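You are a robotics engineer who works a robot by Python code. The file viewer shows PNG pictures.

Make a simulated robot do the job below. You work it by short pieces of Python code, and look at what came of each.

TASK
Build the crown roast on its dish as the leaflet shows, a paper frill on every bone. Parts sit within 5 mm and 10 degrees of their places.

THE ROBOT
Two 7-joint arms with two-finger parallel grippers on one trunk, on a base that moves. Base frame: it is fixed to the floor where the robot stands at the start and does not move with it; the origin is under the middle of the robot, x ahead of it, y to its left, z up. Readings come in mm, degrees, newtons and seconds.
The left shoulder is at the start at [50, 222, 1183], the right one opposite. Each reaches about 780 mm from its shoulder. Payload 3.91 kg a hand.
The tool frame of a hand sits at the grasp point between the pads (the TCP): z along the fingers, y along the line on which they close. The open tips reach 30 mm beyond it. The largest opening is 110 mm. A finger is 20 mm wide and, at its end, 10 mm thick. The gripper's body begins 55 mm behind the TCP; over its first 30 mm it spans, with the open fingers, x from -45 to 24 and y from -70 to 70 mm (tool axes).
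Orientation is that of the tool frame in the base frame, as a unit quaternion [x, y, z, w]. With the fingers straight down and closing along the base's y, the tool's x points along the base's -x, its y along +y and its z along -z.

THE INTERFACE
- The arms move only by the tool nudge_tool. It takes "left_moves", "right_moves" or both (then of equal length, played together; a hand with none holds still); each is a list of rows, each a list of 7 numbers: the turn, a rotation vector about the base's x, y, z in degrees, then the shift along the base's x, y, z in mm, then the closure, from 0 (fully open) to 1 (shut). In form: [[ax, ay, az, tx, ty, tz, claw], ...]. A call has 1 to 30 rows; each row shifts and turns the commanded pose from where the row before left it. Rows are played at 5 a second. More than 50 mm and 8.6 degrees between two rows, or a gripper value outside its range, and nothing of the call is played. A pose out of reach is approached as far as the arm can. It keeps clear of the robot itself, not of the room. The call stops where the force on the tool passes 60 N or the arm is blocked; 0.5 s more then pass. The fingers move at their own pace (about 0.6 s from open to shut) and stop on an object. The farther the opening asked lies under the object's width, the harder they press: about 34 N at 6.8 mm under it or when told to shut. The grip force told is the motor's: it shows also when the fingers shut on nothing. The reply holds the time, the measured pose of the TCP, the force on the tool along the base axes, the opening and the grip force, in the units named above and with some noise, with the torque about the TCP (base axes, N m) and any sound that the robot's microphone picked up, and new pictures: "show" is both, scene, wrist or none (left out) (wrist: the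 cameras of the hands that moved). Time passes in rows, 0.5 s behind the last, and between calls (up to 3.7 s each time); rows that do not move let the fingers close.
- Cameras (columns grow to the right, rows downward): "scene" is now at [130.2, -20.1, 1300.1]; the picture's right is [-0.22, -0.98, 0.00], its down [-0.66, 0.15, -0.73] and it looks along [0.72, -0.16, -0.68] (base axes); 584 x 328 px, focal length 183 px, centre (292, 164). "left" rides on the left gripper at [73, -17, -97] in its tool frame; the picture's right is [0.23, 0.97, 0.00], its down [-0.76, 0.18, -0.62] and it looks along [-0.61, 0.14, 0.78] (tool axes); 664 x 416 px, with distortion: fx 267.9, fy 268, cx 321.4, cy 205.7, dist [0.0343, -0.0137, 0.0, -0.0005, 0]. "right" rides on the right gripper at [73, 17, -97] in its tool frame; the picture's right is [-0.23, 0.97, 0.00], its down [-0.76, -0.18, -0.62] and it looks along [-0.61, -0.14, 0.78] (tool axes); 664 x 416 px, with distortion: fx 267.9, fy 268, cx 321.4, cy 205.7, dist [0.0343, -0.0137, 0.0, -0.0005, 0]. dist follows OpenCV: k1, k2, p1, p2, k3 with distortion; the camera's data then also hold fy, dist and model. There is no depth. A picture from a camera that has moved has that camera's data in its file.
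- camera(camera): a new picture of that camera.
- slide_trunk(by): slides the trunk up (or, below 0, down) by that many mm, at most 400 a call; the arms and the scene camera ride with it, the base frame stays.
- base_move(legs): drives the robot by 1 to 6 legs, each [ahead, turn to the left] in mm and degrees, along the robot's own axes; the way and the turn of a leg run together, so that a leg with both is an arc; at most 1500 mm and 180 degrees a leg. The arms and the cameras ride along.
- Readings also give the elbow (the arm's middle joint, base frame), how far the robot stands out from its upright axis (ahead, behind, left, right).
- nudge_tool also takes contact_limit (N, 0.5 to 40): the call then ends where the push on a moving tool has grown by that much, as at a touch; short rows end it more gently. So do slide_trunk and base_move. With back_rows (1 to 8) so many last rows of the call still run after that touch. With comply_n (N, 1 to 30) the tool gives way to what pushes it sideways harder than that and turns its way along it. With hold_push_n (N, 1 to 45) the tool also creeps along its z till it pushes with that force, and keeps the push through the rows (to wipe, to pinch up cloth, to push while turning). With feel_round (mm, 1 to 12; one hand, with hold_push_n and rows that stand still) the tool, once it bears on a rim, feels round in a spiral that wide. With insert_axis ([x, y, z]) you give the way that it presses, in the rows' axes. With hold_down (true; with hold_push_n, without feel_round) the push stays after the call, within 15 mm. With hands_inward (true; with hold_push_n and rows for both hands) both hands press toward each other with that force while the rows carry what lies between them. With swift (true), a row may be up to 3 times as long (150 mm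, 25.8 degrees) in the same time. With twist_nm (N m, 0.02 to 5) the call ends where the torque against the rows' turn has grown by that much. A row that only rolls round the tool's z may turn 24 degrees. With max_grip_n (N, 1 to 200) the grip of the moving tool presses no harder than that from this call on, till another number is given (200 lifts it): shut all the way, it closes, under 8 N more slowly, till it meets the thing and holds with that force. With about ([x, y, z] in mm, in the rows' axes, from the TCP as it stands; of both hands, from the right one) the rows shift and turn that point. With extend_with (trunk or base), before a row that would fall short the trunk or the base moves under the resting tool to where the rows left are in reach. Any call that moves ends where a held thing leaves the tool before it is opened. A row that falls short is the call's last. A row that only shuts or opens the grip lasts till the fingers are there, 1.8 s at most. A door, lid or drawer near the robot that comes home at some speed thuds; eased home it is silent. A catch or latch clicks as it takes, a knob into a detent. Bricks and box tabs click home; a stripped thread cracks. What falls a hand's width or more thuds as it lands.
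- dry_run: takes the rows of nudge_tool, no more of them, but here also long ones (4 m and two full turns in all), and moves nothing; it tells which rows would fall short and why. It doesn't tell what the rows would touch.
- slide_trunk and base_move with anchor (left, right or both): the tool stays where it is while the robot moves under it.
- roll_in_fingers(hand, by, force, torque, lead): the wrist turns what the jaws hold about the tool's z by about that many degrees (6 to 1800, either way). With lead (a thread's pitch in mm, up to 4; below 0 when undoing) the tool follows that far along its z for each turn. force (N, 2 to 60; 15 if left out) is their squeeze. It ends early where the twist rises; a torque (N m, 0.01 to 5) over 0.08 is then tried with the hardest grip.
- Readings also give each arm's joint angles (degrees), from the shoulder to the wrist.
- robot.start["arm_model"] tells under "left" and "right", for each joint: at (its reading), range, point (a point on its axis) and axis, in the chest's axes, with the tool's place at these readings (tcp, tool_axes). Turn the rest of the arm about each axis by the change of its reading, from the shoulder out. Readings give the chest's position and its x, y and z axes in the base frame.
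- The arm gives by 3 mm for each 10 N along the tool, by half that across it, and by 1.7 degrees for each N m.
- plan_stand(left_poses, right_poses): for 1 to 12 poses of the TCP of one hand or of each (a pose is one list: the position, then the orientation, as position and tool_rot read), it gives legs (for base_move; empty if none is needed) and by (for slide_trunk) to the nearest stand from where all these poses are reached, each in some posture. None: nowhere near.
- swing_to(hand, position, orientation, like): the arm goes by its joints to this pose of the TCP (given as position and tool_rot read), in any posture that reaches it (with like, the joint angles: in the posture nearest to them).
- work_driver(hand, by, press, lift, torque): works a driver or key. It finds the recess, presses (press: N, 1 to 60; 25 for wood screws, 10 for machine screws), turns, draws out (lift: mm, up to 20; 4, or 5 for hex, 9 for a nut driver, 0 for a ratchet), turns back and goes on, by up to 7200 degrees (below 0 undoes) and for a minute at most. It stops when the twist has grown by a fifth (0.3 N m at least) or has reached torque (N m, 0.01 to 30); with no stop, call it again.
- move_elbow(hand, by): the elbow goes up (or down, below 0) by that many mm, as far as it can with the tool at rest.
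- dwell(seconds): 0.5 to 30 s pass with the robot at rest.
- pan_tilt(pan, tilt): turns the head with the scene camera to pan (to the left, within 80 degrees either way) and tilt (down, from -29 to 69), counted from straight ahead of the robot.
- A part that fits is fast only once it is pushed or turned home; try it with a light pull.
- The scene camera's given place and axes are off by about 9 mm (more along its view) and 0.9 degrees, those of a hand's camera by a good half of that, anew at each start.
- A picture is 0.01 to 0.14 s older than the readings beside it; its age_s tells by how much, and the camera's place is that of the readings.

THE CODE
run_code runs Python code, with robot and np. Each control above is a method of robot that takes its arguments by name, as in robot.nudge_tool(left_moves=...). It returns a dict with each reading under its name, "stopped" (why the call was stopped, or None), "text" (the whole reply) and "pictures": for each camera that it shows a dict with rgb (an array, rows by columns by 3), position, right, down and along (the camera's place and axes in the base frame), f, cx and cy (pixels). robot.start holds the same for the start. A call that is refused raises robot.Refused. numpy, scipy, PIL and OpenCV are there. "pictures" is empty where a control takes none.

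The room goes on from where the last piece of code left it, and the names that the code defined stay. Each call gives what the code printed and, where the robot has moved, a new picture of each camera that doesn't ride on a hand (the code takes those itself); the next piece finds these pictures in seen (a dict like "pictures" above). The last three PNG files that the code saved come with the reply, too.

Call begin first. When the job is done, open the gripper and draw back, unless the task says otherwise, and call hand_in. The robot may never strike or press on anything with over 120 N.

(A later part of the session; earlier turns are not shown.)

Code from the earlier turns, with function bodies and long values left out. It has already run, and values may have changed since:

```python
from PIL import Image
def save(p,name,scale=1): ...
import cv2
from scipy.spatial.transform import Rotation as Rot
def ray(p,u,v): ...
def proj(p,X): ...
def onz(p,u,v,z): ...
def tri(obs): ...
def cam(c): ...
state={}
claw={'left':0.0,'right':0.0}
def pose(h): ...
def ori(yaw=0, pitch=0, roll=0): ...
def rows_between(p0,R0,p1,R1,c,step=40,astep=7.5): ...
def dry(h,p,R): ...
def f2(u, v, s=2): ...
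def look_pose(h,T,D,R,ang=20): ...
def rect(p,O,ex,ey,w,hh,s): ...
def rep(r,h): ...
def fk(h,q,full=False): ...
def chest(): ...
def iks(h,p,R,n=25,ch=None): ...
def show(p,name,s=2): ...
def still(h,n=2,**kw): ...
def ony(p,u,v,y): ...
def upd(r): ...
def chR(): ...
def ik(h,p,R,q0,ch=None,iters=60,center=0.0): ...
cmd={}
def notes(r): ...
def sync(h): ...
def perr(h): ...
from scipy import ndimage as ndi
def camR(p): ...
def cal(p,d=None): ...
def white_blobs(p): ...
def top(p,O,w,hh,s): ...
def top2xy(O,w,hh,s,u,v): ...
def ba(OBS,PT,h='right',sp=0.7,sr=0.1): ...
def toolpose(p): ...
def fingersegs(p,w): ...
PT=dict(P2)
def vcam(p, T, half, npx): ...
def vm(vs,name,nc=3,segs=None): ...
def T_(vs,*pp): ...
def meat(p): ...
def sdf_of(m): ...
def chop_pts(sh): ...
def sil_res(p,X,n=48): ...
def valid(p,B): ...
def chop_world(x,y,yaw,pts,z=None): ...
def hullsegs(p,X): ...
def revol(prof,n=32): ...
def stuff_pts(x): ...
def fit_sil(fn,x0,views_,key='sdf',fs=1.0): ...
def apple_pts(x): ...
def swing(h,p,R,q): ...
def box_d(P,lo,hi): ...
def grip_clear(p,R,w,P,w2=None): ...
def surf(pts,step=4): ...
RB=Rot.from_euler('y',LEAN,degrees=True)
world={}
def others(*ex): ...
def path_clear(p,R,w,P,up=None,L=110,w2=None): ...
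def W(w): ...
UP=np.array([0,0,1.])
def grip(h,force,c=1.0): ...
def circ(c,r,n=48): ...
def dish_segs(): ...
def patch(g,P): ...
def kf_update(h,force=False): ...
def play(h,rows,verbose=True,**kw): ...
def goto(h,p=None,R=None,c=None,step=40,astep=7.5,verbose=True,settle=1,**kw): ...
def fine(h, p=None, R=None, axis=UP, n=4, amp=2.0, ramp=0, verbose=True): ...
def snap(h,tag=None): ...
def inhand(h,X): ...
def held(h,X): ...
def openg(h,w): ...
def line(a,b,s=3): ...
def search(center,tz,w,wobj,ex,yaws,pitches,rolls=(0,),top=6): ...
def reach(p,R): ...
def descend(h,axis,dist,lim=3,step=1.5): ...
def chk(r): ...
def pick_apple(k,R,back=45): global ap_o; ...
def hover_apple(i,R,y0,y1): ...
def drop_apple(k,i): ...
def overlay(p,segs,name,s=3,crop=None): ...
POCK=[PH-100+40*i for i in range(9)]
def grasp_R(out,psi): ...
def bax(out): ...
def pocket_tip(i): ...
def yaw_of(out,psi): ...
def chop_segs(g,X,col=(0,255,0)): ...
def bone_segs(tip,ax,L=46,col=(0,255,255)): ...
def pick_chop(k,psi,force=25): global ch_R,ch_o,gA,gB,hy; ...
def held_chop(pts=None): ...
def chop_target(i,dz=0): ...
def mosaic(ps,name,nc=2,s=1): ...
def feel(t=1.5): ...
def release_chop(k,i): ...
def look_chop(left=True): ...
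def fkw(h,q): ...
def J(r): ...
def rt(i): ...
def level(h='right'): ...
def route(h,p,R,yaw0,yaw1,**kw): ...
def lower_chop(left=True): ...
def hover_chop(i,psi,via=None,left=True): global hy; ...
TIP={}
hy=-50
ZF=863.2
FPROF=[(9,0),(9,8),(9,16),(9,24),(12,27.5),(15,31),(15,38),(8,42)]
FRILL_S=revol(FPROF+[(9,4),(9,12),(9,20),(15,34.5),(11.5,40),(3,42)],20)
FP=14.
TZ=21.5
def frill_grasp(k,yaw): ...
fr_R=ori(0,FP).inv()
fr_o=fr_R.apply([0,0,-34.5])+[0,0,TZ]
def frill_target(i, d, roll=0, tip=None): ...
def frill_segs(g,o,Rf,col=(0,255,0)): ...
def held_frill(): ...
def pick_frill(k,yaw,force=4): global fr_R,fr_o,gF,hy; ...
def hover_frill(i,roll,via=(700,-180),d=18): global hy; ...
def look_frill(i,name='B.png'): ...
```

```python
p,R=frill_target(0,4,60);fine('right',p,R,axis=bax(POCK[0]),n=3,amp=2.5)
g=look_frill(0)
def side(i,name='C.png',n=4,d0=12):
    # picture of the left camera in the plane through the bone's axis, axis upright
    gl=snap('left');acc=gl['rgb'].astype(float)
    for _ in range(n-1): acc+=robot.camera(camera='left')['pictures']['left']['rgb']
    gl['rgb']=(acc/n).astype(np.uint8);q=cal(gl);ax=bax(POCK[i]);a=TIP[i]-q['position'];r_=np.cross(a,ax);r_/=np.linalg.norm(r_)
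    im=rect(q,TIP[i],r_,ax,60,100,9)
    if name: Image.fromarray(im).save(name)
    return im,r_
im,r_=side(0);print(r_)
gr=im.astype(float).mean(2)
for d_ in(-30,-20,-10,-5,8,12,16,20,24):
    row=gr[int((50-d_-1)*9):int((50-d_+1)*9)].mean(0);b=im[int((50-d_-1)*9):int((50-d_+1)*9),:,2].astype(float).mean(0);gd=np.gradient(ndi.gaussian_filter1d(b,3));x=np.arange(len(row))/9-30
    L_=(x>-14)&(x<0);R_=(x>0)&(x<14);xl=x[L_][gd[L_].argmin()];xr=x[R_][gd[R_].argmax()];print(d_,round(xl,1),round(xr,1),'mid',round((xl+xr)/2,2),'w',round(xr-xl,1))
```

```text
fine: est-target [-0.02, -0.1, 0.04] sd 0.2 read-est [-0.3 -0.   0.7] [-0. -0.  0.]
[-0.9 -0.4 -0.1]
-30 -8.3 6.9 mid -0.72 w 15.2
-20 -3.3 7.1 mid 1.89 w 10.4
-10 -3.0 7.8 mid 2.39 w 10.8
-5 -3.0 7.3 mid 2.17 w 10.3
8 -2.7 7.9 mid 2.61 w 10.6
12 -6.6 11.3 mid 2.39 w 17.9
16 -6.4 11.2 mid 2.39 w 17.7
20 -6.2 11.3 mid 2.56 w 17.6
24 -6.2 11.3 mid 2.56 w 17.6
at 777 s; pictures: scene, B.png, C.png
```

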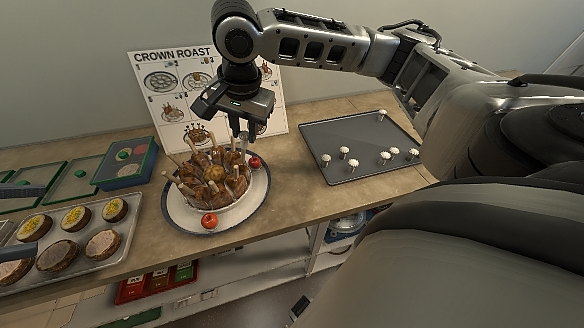

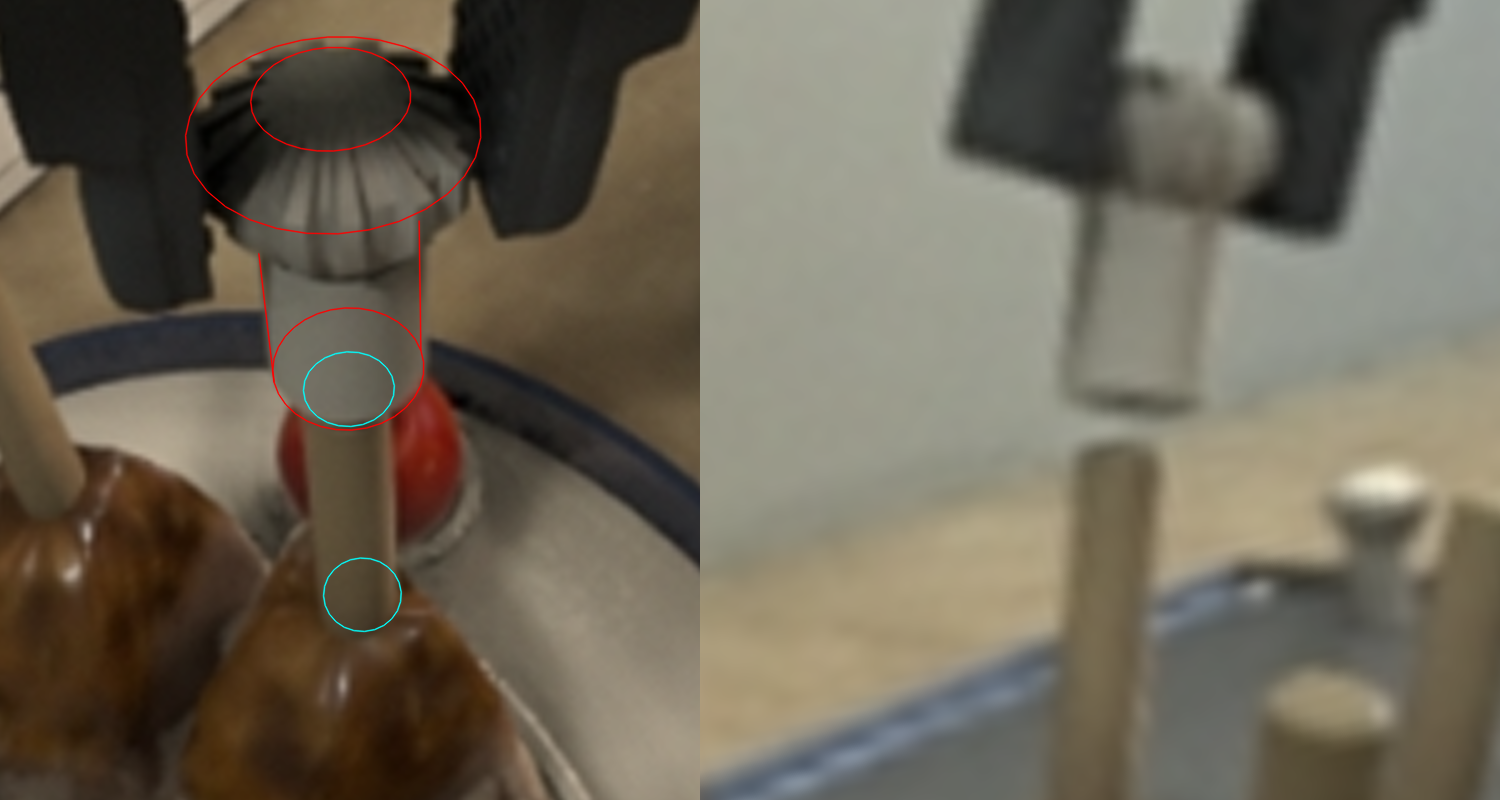

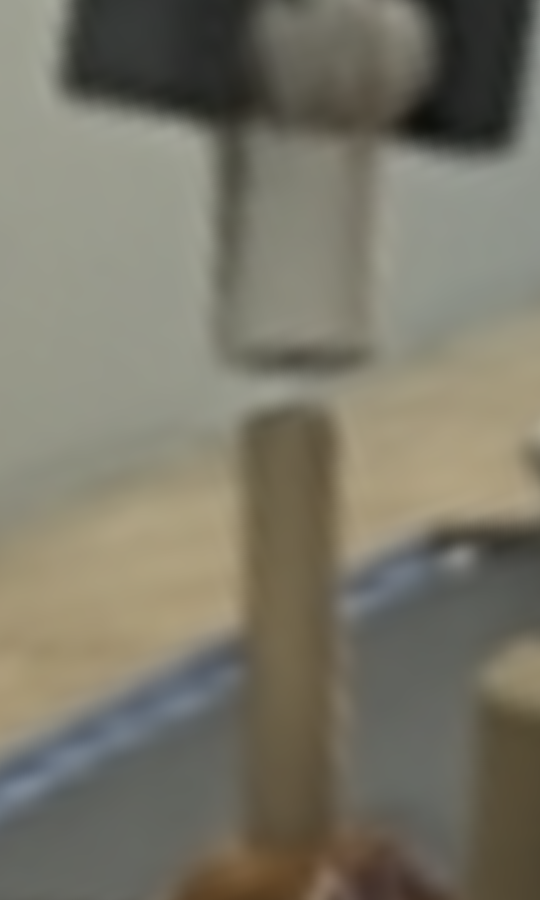

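```python
def fdepth(i): return float((TIP[i]-held_frill()[0])@bax(POCK[i]))
r=descend('right',-bax(POCK[0]),40,lim=2.2,step=1.4);print('depth',fdepth(0));feel()
look_frill(0);side(0);
```

```text
NOTE: stopped in row 23 (right hand): the force on the tool changed by as much as was asked; the commanded pose now lies on the row's line, as far along as the tool got
  touched after 27.6 of 40 side dev [-0.6 -1.  -0.3] F [0.2, 0.1, 0.6] T [0.01, 0.0, 0.01]
depth 23.585933591494637
mean F [-1.1, -0.3, 0.3] T [-0.02, 0.0, 0.0]
at 783 s; pictures: scene, B.png, C.png
```

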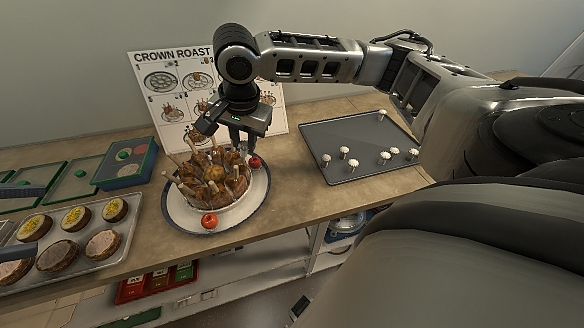

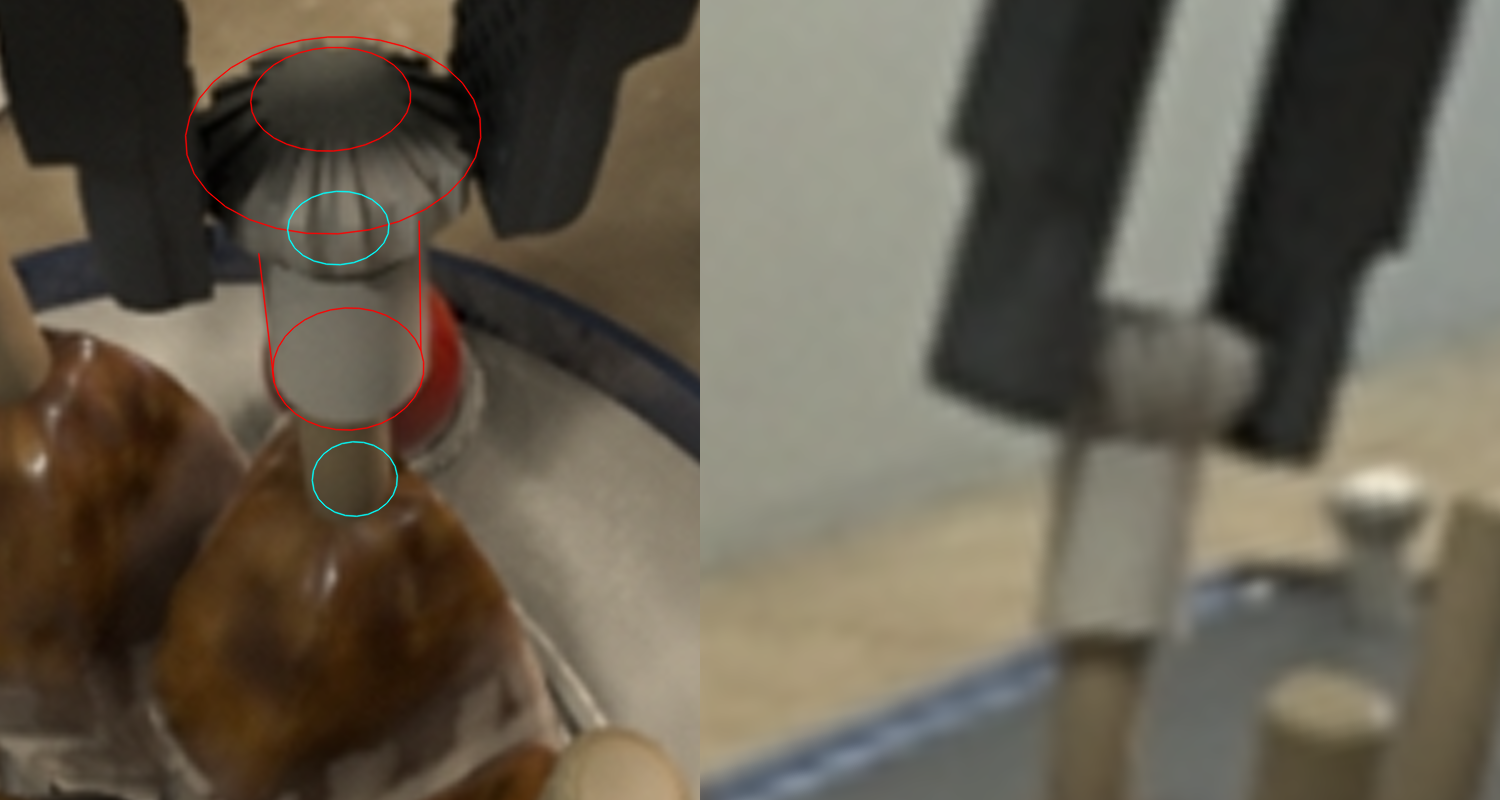

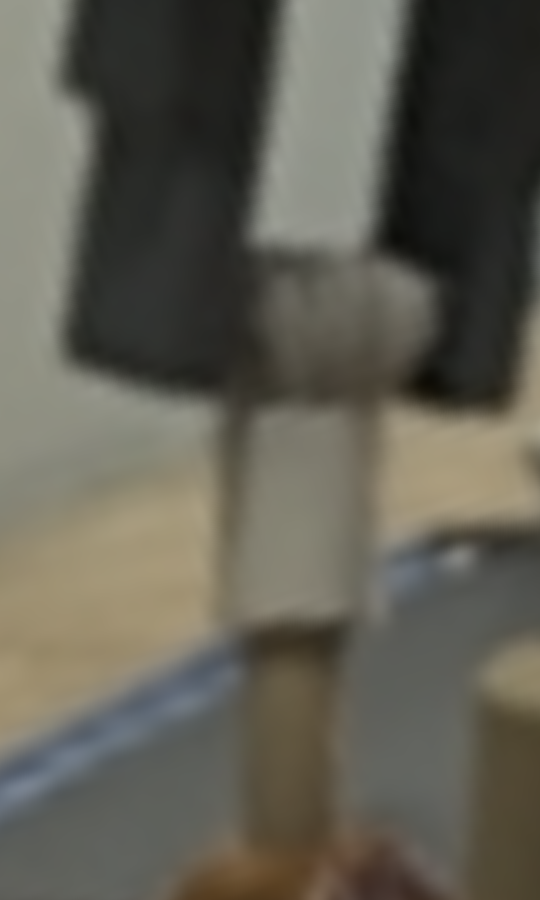

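```python
def release_frill(k,i):
    world[k]=Rot.from_euler('z',POCK[i],degrees=True).apply(RB.apply(FRILL_S))+TIP[i]-24*bax(POCK[i])
    openg('right',42)
    chk(goto('right',cmd['right'][0]+bax(POCK[i])*32,step=8,verbose=False))
    g=snap('right');Rf=Rot.from_euler('z',POCK[i],degrees=True)*RB
    i1=overlay(g,frill_segs(g,TIP[i]-24*bax(POCK[i]),Rf)[:3],None,5,(280,200,420,380))
    chk(goto('right',cmd['right'][0]*[1,1,0]+[0,0,1085],step=20,verbose=False))
    im,_=side(i,None);return np.hstack([i1,im])
Image.fromarray(release_frill('f8',0)).save('C.png')
```

```text
at 786 s; pictures: scene, C.png
```

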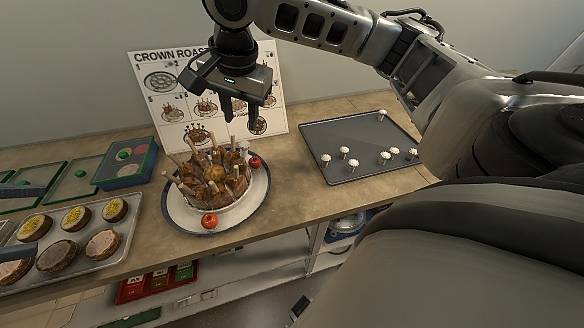

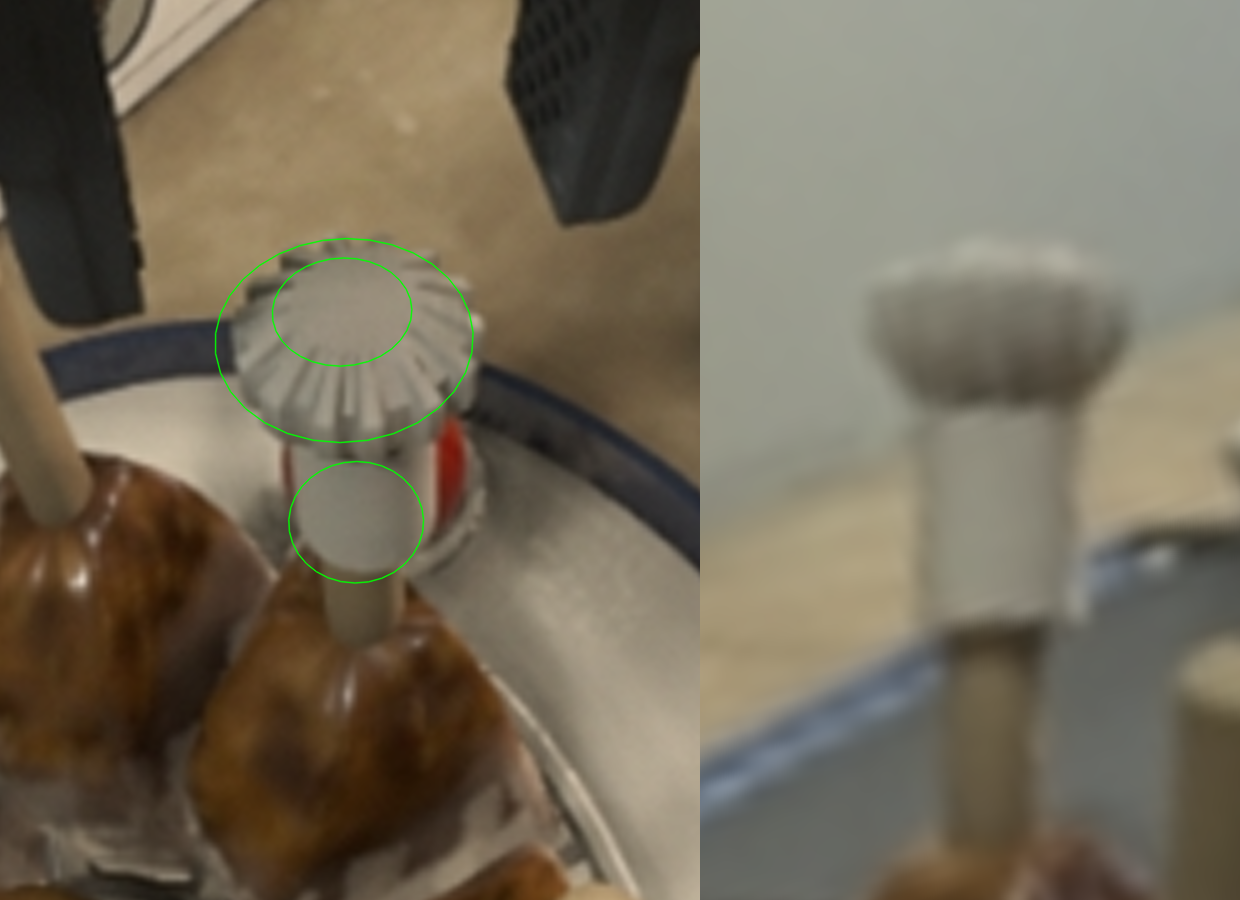

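```python
def leave(yaw=None):
    global hy
    y=hy if yaw is None else yaw
    chk(route('right',[700,-190,1075],ori(y,7),hy,y,verbose=False));hy=y
def hover_frill(i,roll,via=(700,-180)):
    global hy
    p,R=frill_target(i,18,roll);ax=bax(POCK[i]);y=(POCK[i]+roll+130)%360-130
    chk(goto('right',cmd['right'][0]*[1,1,0]+[0,0,1040],step=25,verbose=False))
    ym=(hy+y)/2
    chk(route('right',[*via,1080],ori(ym,7),hy,ym,verbose=False));hy=ym
    chk(route('right',[*p[:2],1088],R,hy,y,step=30,verbose=False));hy=y
    fine('right',p,R,axis=ax,n=4,ramp=1.5,amp=2.5,verbose=False)
    g=snap('right');i1=overlay(g,frill_segs(g,*held_frill(),col=(255,0,0))+bone_segs(TIP[i],ax),None,5,(280,190,420,370))
    p,R=frill_target(i,4,roll);fine('right',p,R,axis=ax,n=3,amp=2.5);print(state['right_joint angles'])
    im,r_=side(i,None);print('side view right',r_);Image.fromarray(np.hstack([i1,im])).save('B.png')
def insert_frill(k,i):
    ax=bax(POCK[i])
    r=descend('right',-ax,33,lim=2.2,step=1.4);d=fdepth(i);print('depth',round(d,1))
    if not(r['stopped'] and 22<d<27.5):
        look_frill(i);raise RuntimeError('depth')
    Image.fromarray(release_frill(k,i)).save('C.png')
leave(-10);pick_frill('f1',0);hover_frill(1,20)
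```

```text
clear 17.549723362842304
  no touch in 25 F [-0.1, -0.4, -0.5] T [0.03, 0.02, 0.01]
right t 797.8 pos [644.8, -254.1, 916.8] q [-0.001, 0.993, -0.001, 0.121] F [0.3, 0.0, 0.0] w 28.3 g 6.3 stop None
lifted w 28.3 5.7 [ 8.  0. 55.]
levelled [72.2, 97.2, -65.7] -> [72.1, 97.1, -64.2, 132.7, 84.7, -87.9, 61.7]
fine: est-target [0.0, 0.0, 0.0] sd 0.21 read-est [-0.6 -0.3  0.9] [0.  0.1 0.1]
[82.0, 42.5, -70.1, 92.8, 82.7, -100.2, 104.7]
side view right [-0.9 -0.5  0. ]
at 811 s; pictures: scene, A.png, B.png
```

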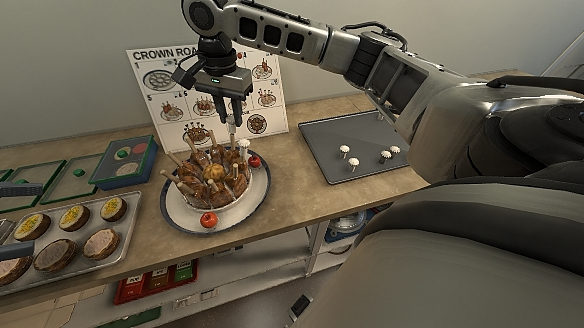

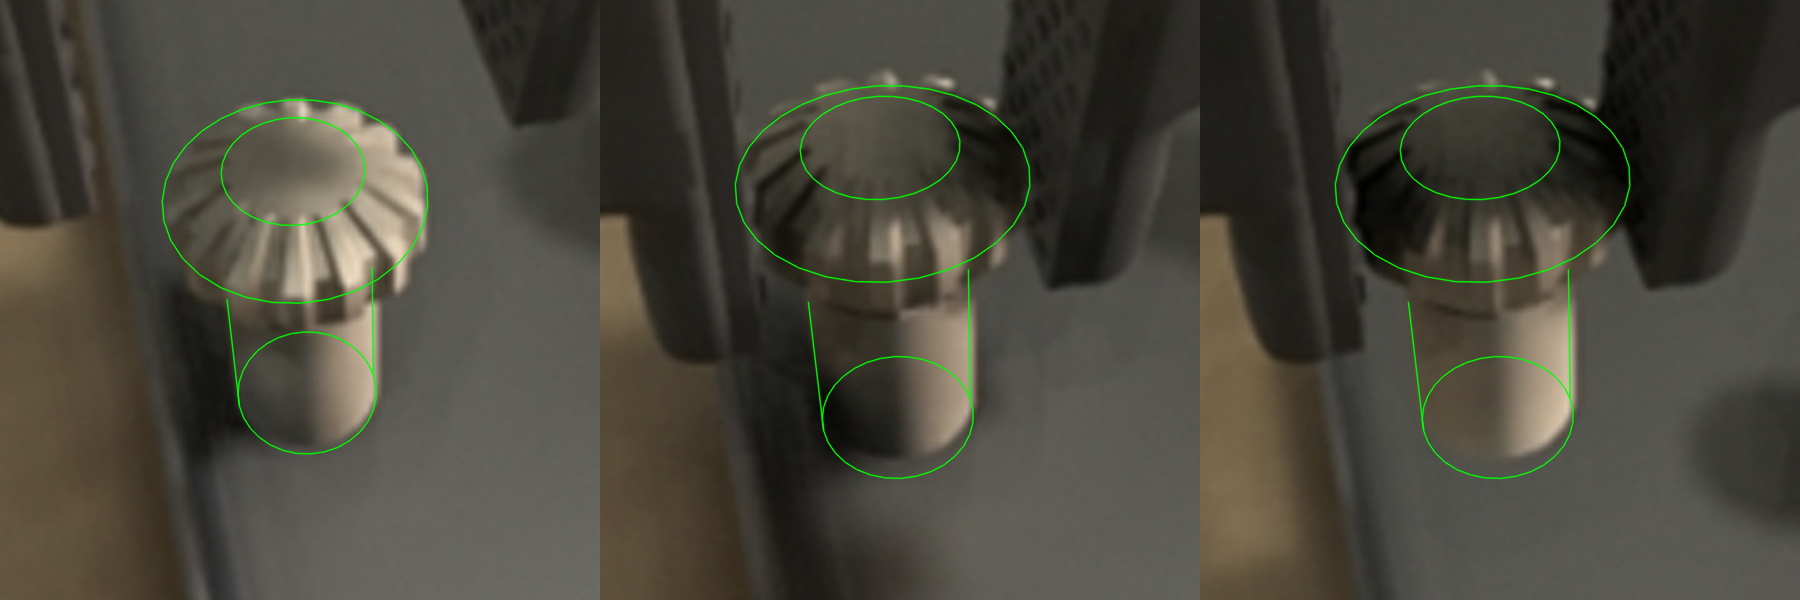

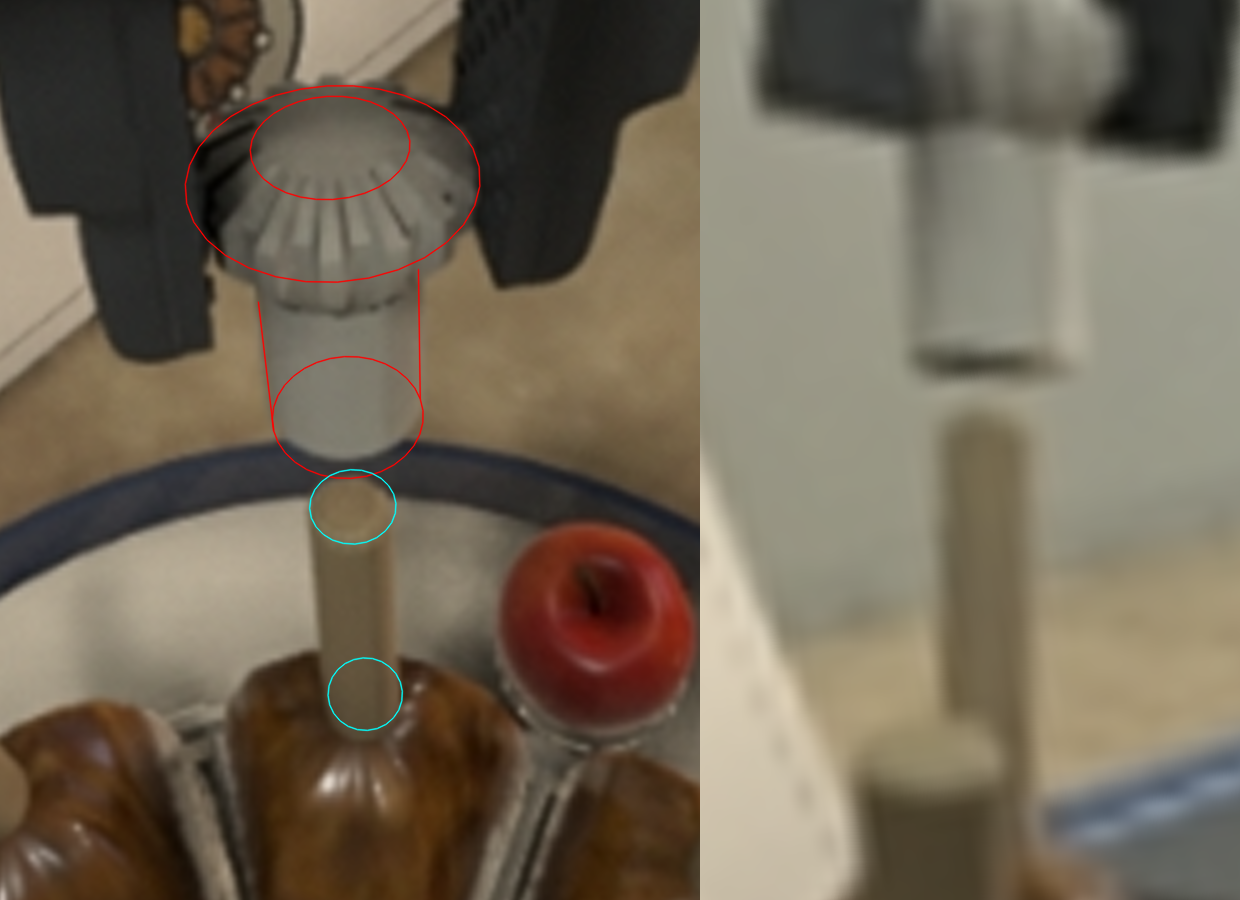

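```python
def both(i,name='B.png'):
    ax=bax(POCK[i]);g=snap('right');i1=overlay(g,frill_segs(g,*held_frill(),col=(255,0,0))+bone_segs(TIP[i],ax),None,5,(280,190,420,370))
    im,r_=side(i,None);im=im.copy()
    for x in range(0,540,45): cv2.line(im,(x,0),(x,8),(0,255,0),1)
    Image.fromarray(np.hstack([i1,im])).save(name);print('side right',r_,'tool x',cmd['right'][1].apply([1,0,0]));return im,r_
p,R=frill_target(1,22,20);chk(goto('right',p,R,step=8,verbose=False))
p,R=frill_target(1,22,78);chk(goto('right',p,R,step=8,verbose=False));hy=POCK[1]+78
p,R=frill_target(1,12,78);fine('right',p,R,axis=bax(POCK[1]),n=4,amp=2.5,ramp=1.5)
im,r_=both(1)
```

```text
fine: est-target [0.02, -0.15, 0.14] sd 0.23 read-est [-0.6 -1.2  0.9] [ 0. -0. -0.]
side right [-0.9 -0.5  0. ] tool x [-0.9 -0.4 -0.2]
at 817 s; pictures: scene, B.png
```

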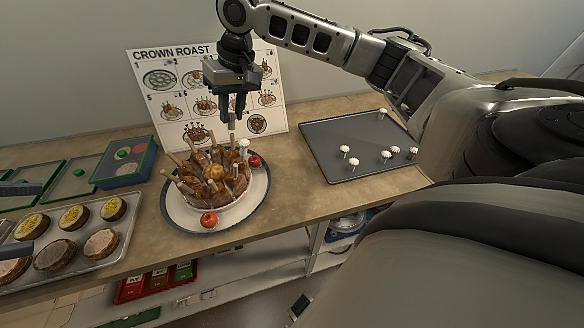

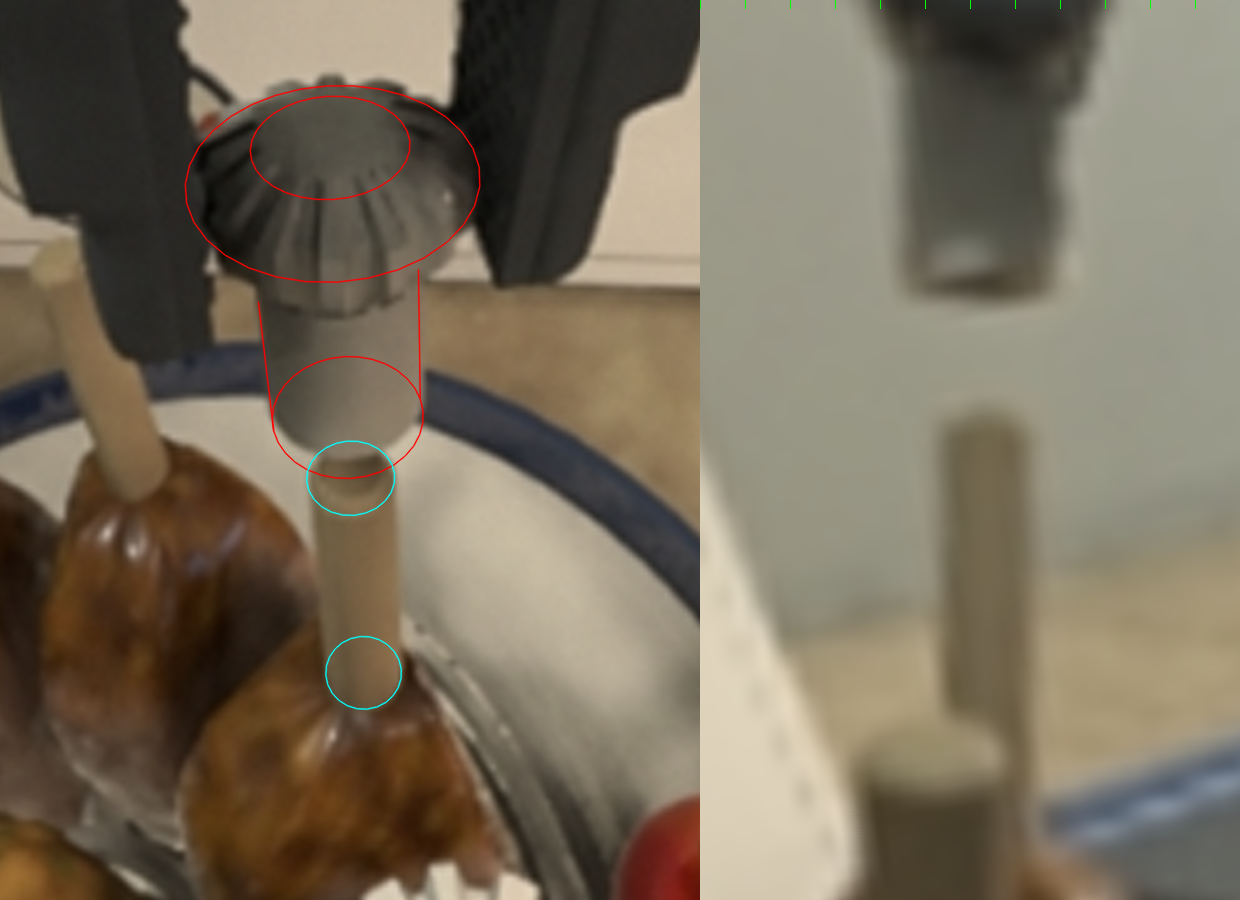

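```python
def adjust(i,side_mm,wrist_mm,d=4):
    # side_mm: to the right in the left camera's view; wrist_mm: to the right in the shown wrist view
    R=cmd['right'][1];ax=bax(POCK[i])
    dd=side_mm*r_-wrist_mm*R.apply([0,1,0]);dd-=ax*(dd@ax)
    goto('right',cmd['right'][0]+dd+ax*(d+fdepth(i)),step=4,verbose=False,settle=0)
adjust(1,0.6,0.6);insert_frill('f1',1)
def hover_frill(i,head,via=(700,-180)):
    global hy,r_
    roll=(head-POCK[i]+180)%360-180
    p,R=frill_target(i,12,roll);ax=bax(POCK[i]);y=head
    print('reach',reach(p,R),'clear',grip_clear(frill_target(i,-25,roll)[0],R,43,others(['b4','b1','b2','b3','b9','b5','b6','b7','b8'][i]),29))
    chk(goto('right',cmd['right'][0]*[1,1,0]+[0,0,1040],step=25,verbose=False))
    ym=(hy+y)/2
    chk(route('right',[*via,1080],ori(ym,7),hy,ym,verbose=False));hy=ym
    chk(route('right',[*p[:2],1088],R,hy,y,step=30,verbose=False));hy=y
    fine('right',p,R,axis=ax,n=5,ramp=1.5,amp=2.5);print(state['right_joint angles'])
    im,r_=both(i)
leave(10);pick_frill('f2',0);hover_frill(2,32)
```

```text
NOTE: stopped in row 23 (right hand): the force on the tool changed by as much as was asked; the commanded pose now lies on the row's line, as far along as the tool got
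  touched after 28.3 of 33 side dev [1.1 1.6 0.1] F [-0.7, -1.0, 1.1] T [-0.03, 0.02, -0.05]
depth 24.3
clear 29.93567462397357
levelled [78.5, 74.0, -61.5] -> [83.3, 74.8, -68.2, 113.2, 88.5, -100.5, 52.7]
  no touch in 25 F [0.0, -0.1, 0.9] T [0.0, 0.02, -0.03]
right t 838.6 pos [664.9, -323.2, 919.7] q [0.0, 0.993, 0.002, 0.121] F [0.4, -0.4, -0.9] w 28.6 g 4.7 stop None
lifted w 28.6 4.4 [ 8.6  0.  55.1]
reach (array([ 92.3,  32.5, -84.9,  71. ,  95.7, -88.5,  33.6]), np.float64(26.456871200795817), np.float64(30.56032323817651)) clear [ 21.4  30.7  65.1 109.6  90.3]
levelled [77.7, 107.1, -72.9] -> [84.3, 106.4, -76.8, 125.7, 86.1, -85.4, 45.4]
fine: est-target [0.0, 0.0, 0.0] sd 0.23 read-est [-0.3 -0.3  1.1] [-0.1 -0.1  0.2]
[85.6, 31.1, -71.8, 70.6, 87.0, -95.7, 33.4]
side right [-0.8 -0.6  0.2] tool x [-0.9 -0.5 -0.1]
at 850 s; pictures: scene, C.png, A.png, B.png
```

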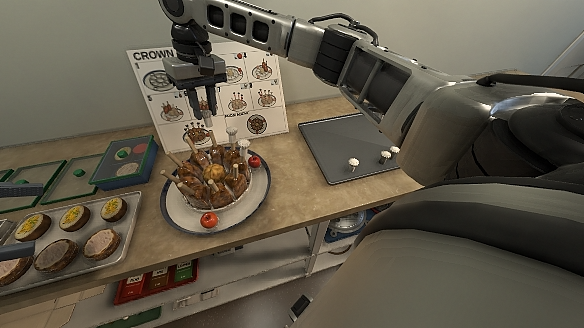

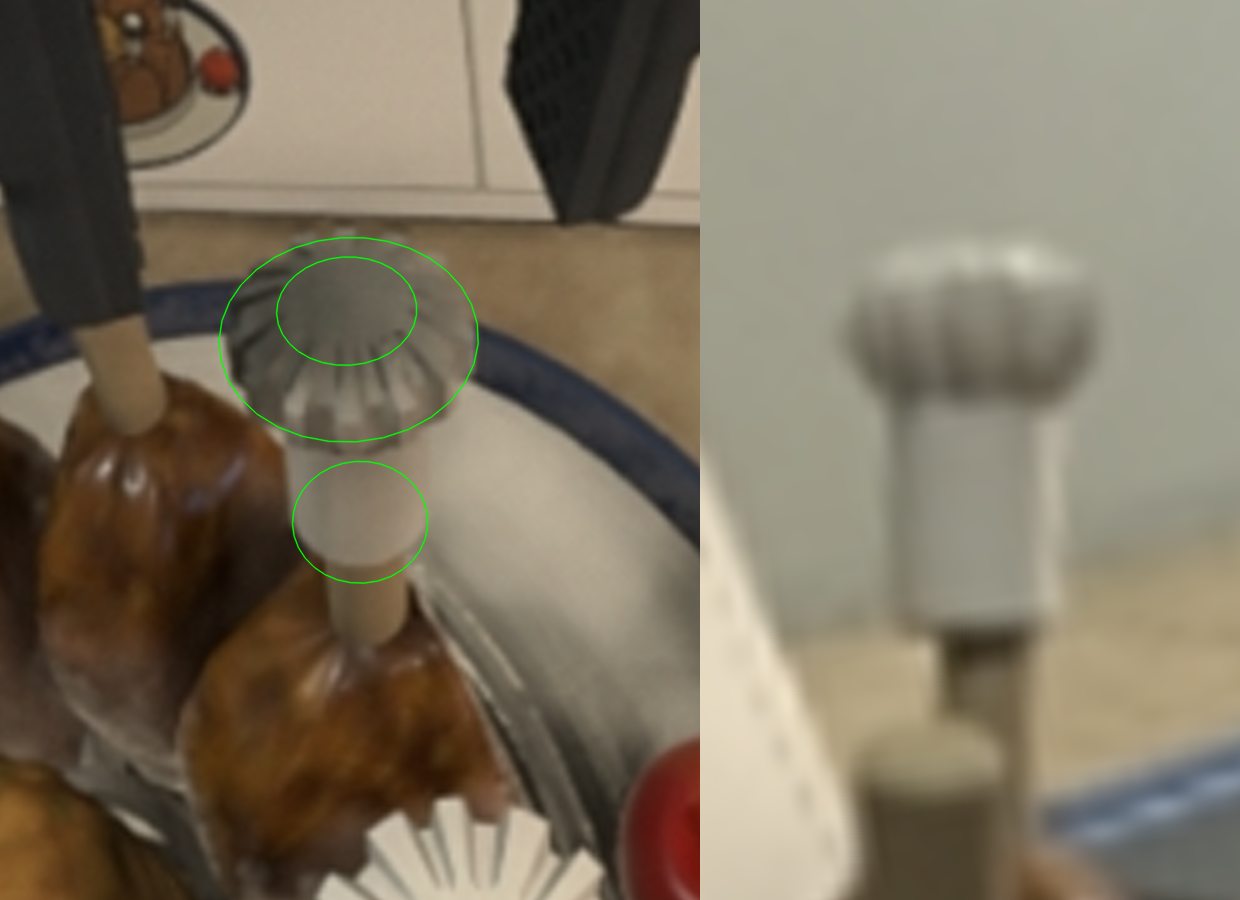

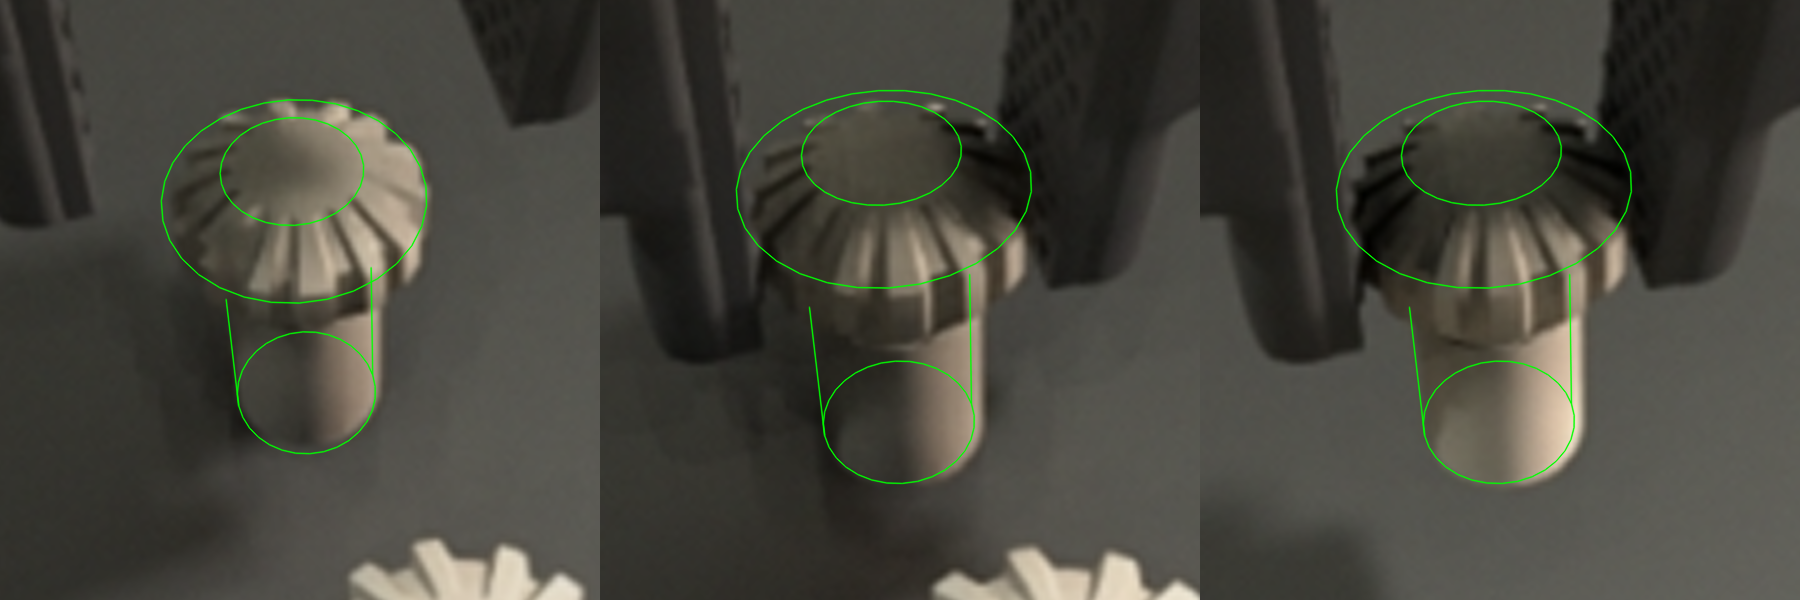

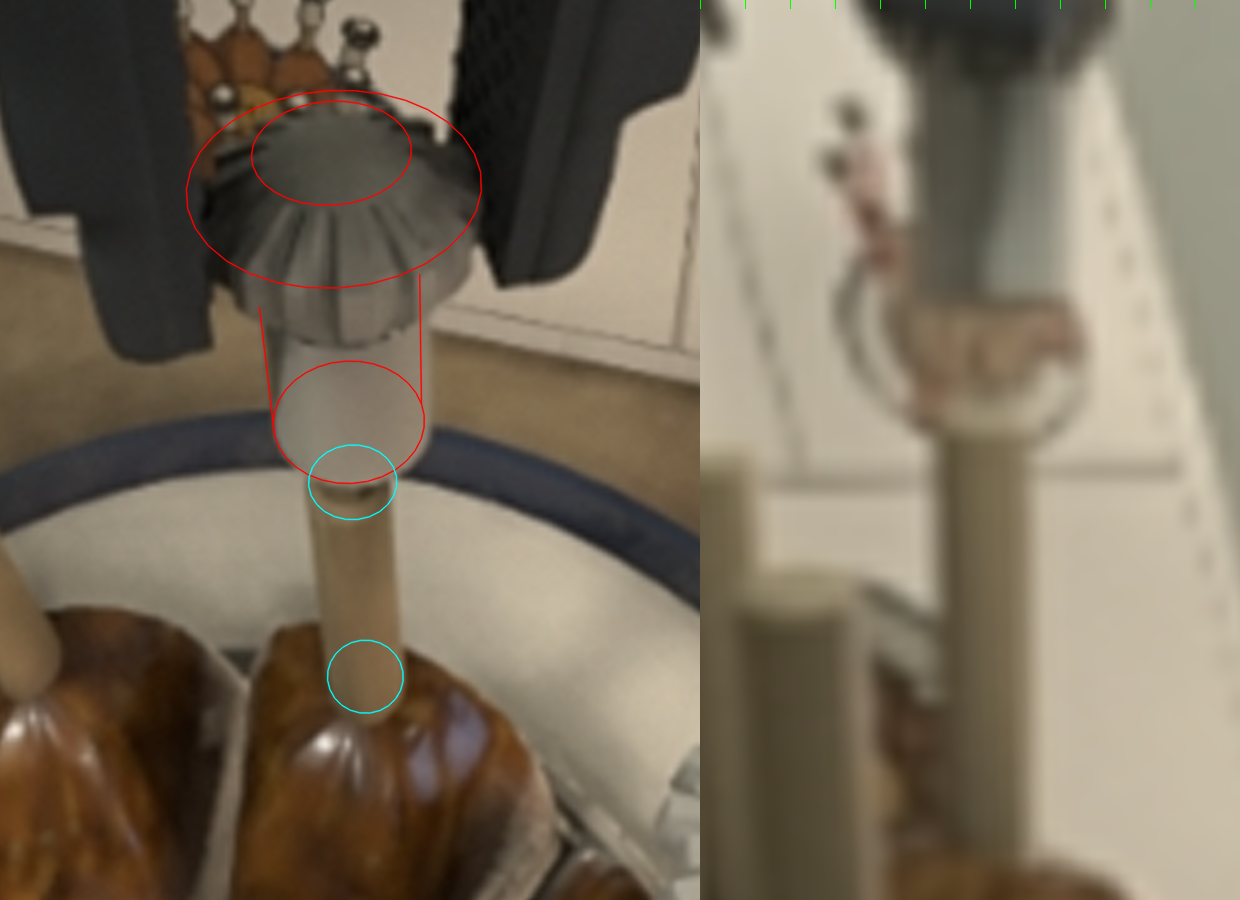

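```python
adjust(2,-0.4,-0.6);insert_frill('f2',2)
leave(0);pick_frill('f9',-20);hover_frill(3,42)
```

```text
NOTE: stopped in row 22 (right hand): the force on the tool changed by as much as was asked; the commanded pose now lies on the row's line, as far along as the tool got
  touched after 27.4 of 33 side dev [ 0.8 -0.2 -0.2] F [0.1, -0.5, -0.3] T [-0.01, -0.03, 0.0]
depth 23.4
clear 18.46567440585795
levelled [80.5, 73.7, -65.1] -> [83.1, 74.1, -68.9, 113.8, 87.8, -101.0, 64.0]
  no touch in 25 F [-0.2, 0.5, -0.6] T [-0.01, 0.02, -0.02]
right t 873.1 pos [811.8, -562.3, 919.4] q [0.174, 0.977, -0.02, 0.121] F [0.5, 0.6, -0.8] w 27.9 g 4.3 stop None
lifted w 27.9 4.2 [ 8.2  0.  55. ]
reach (array([ 95.5,  15.1, -88.9,  54.4,  95.5, -93.7,  23.7]), np.float64(21.34387247187665), np.float64(41.627804888290854)) clear [ 14.2  16.4  64.3 113.7 104.8]
levelled [75.1, 72.6, -57.8] -> [83.3, 73.9, -67.8, 115.0, 89.1, -101.1, 54.7]
fine: est-target [0.0, 0.0, 0.0] sd 0.23 read-est [ 1.1 -0.1 -1.9] [ 0.2  0.  -0.1]
[86.1, 14.4, -72.3, 55.4, 80.0, -99.8, 23.7]
side right [-0.7 -0.7  0.2] tool x [-0.7 -0.7 -0. ]
at 889 s; pictures: scene, C.png, A.png, B.png
```

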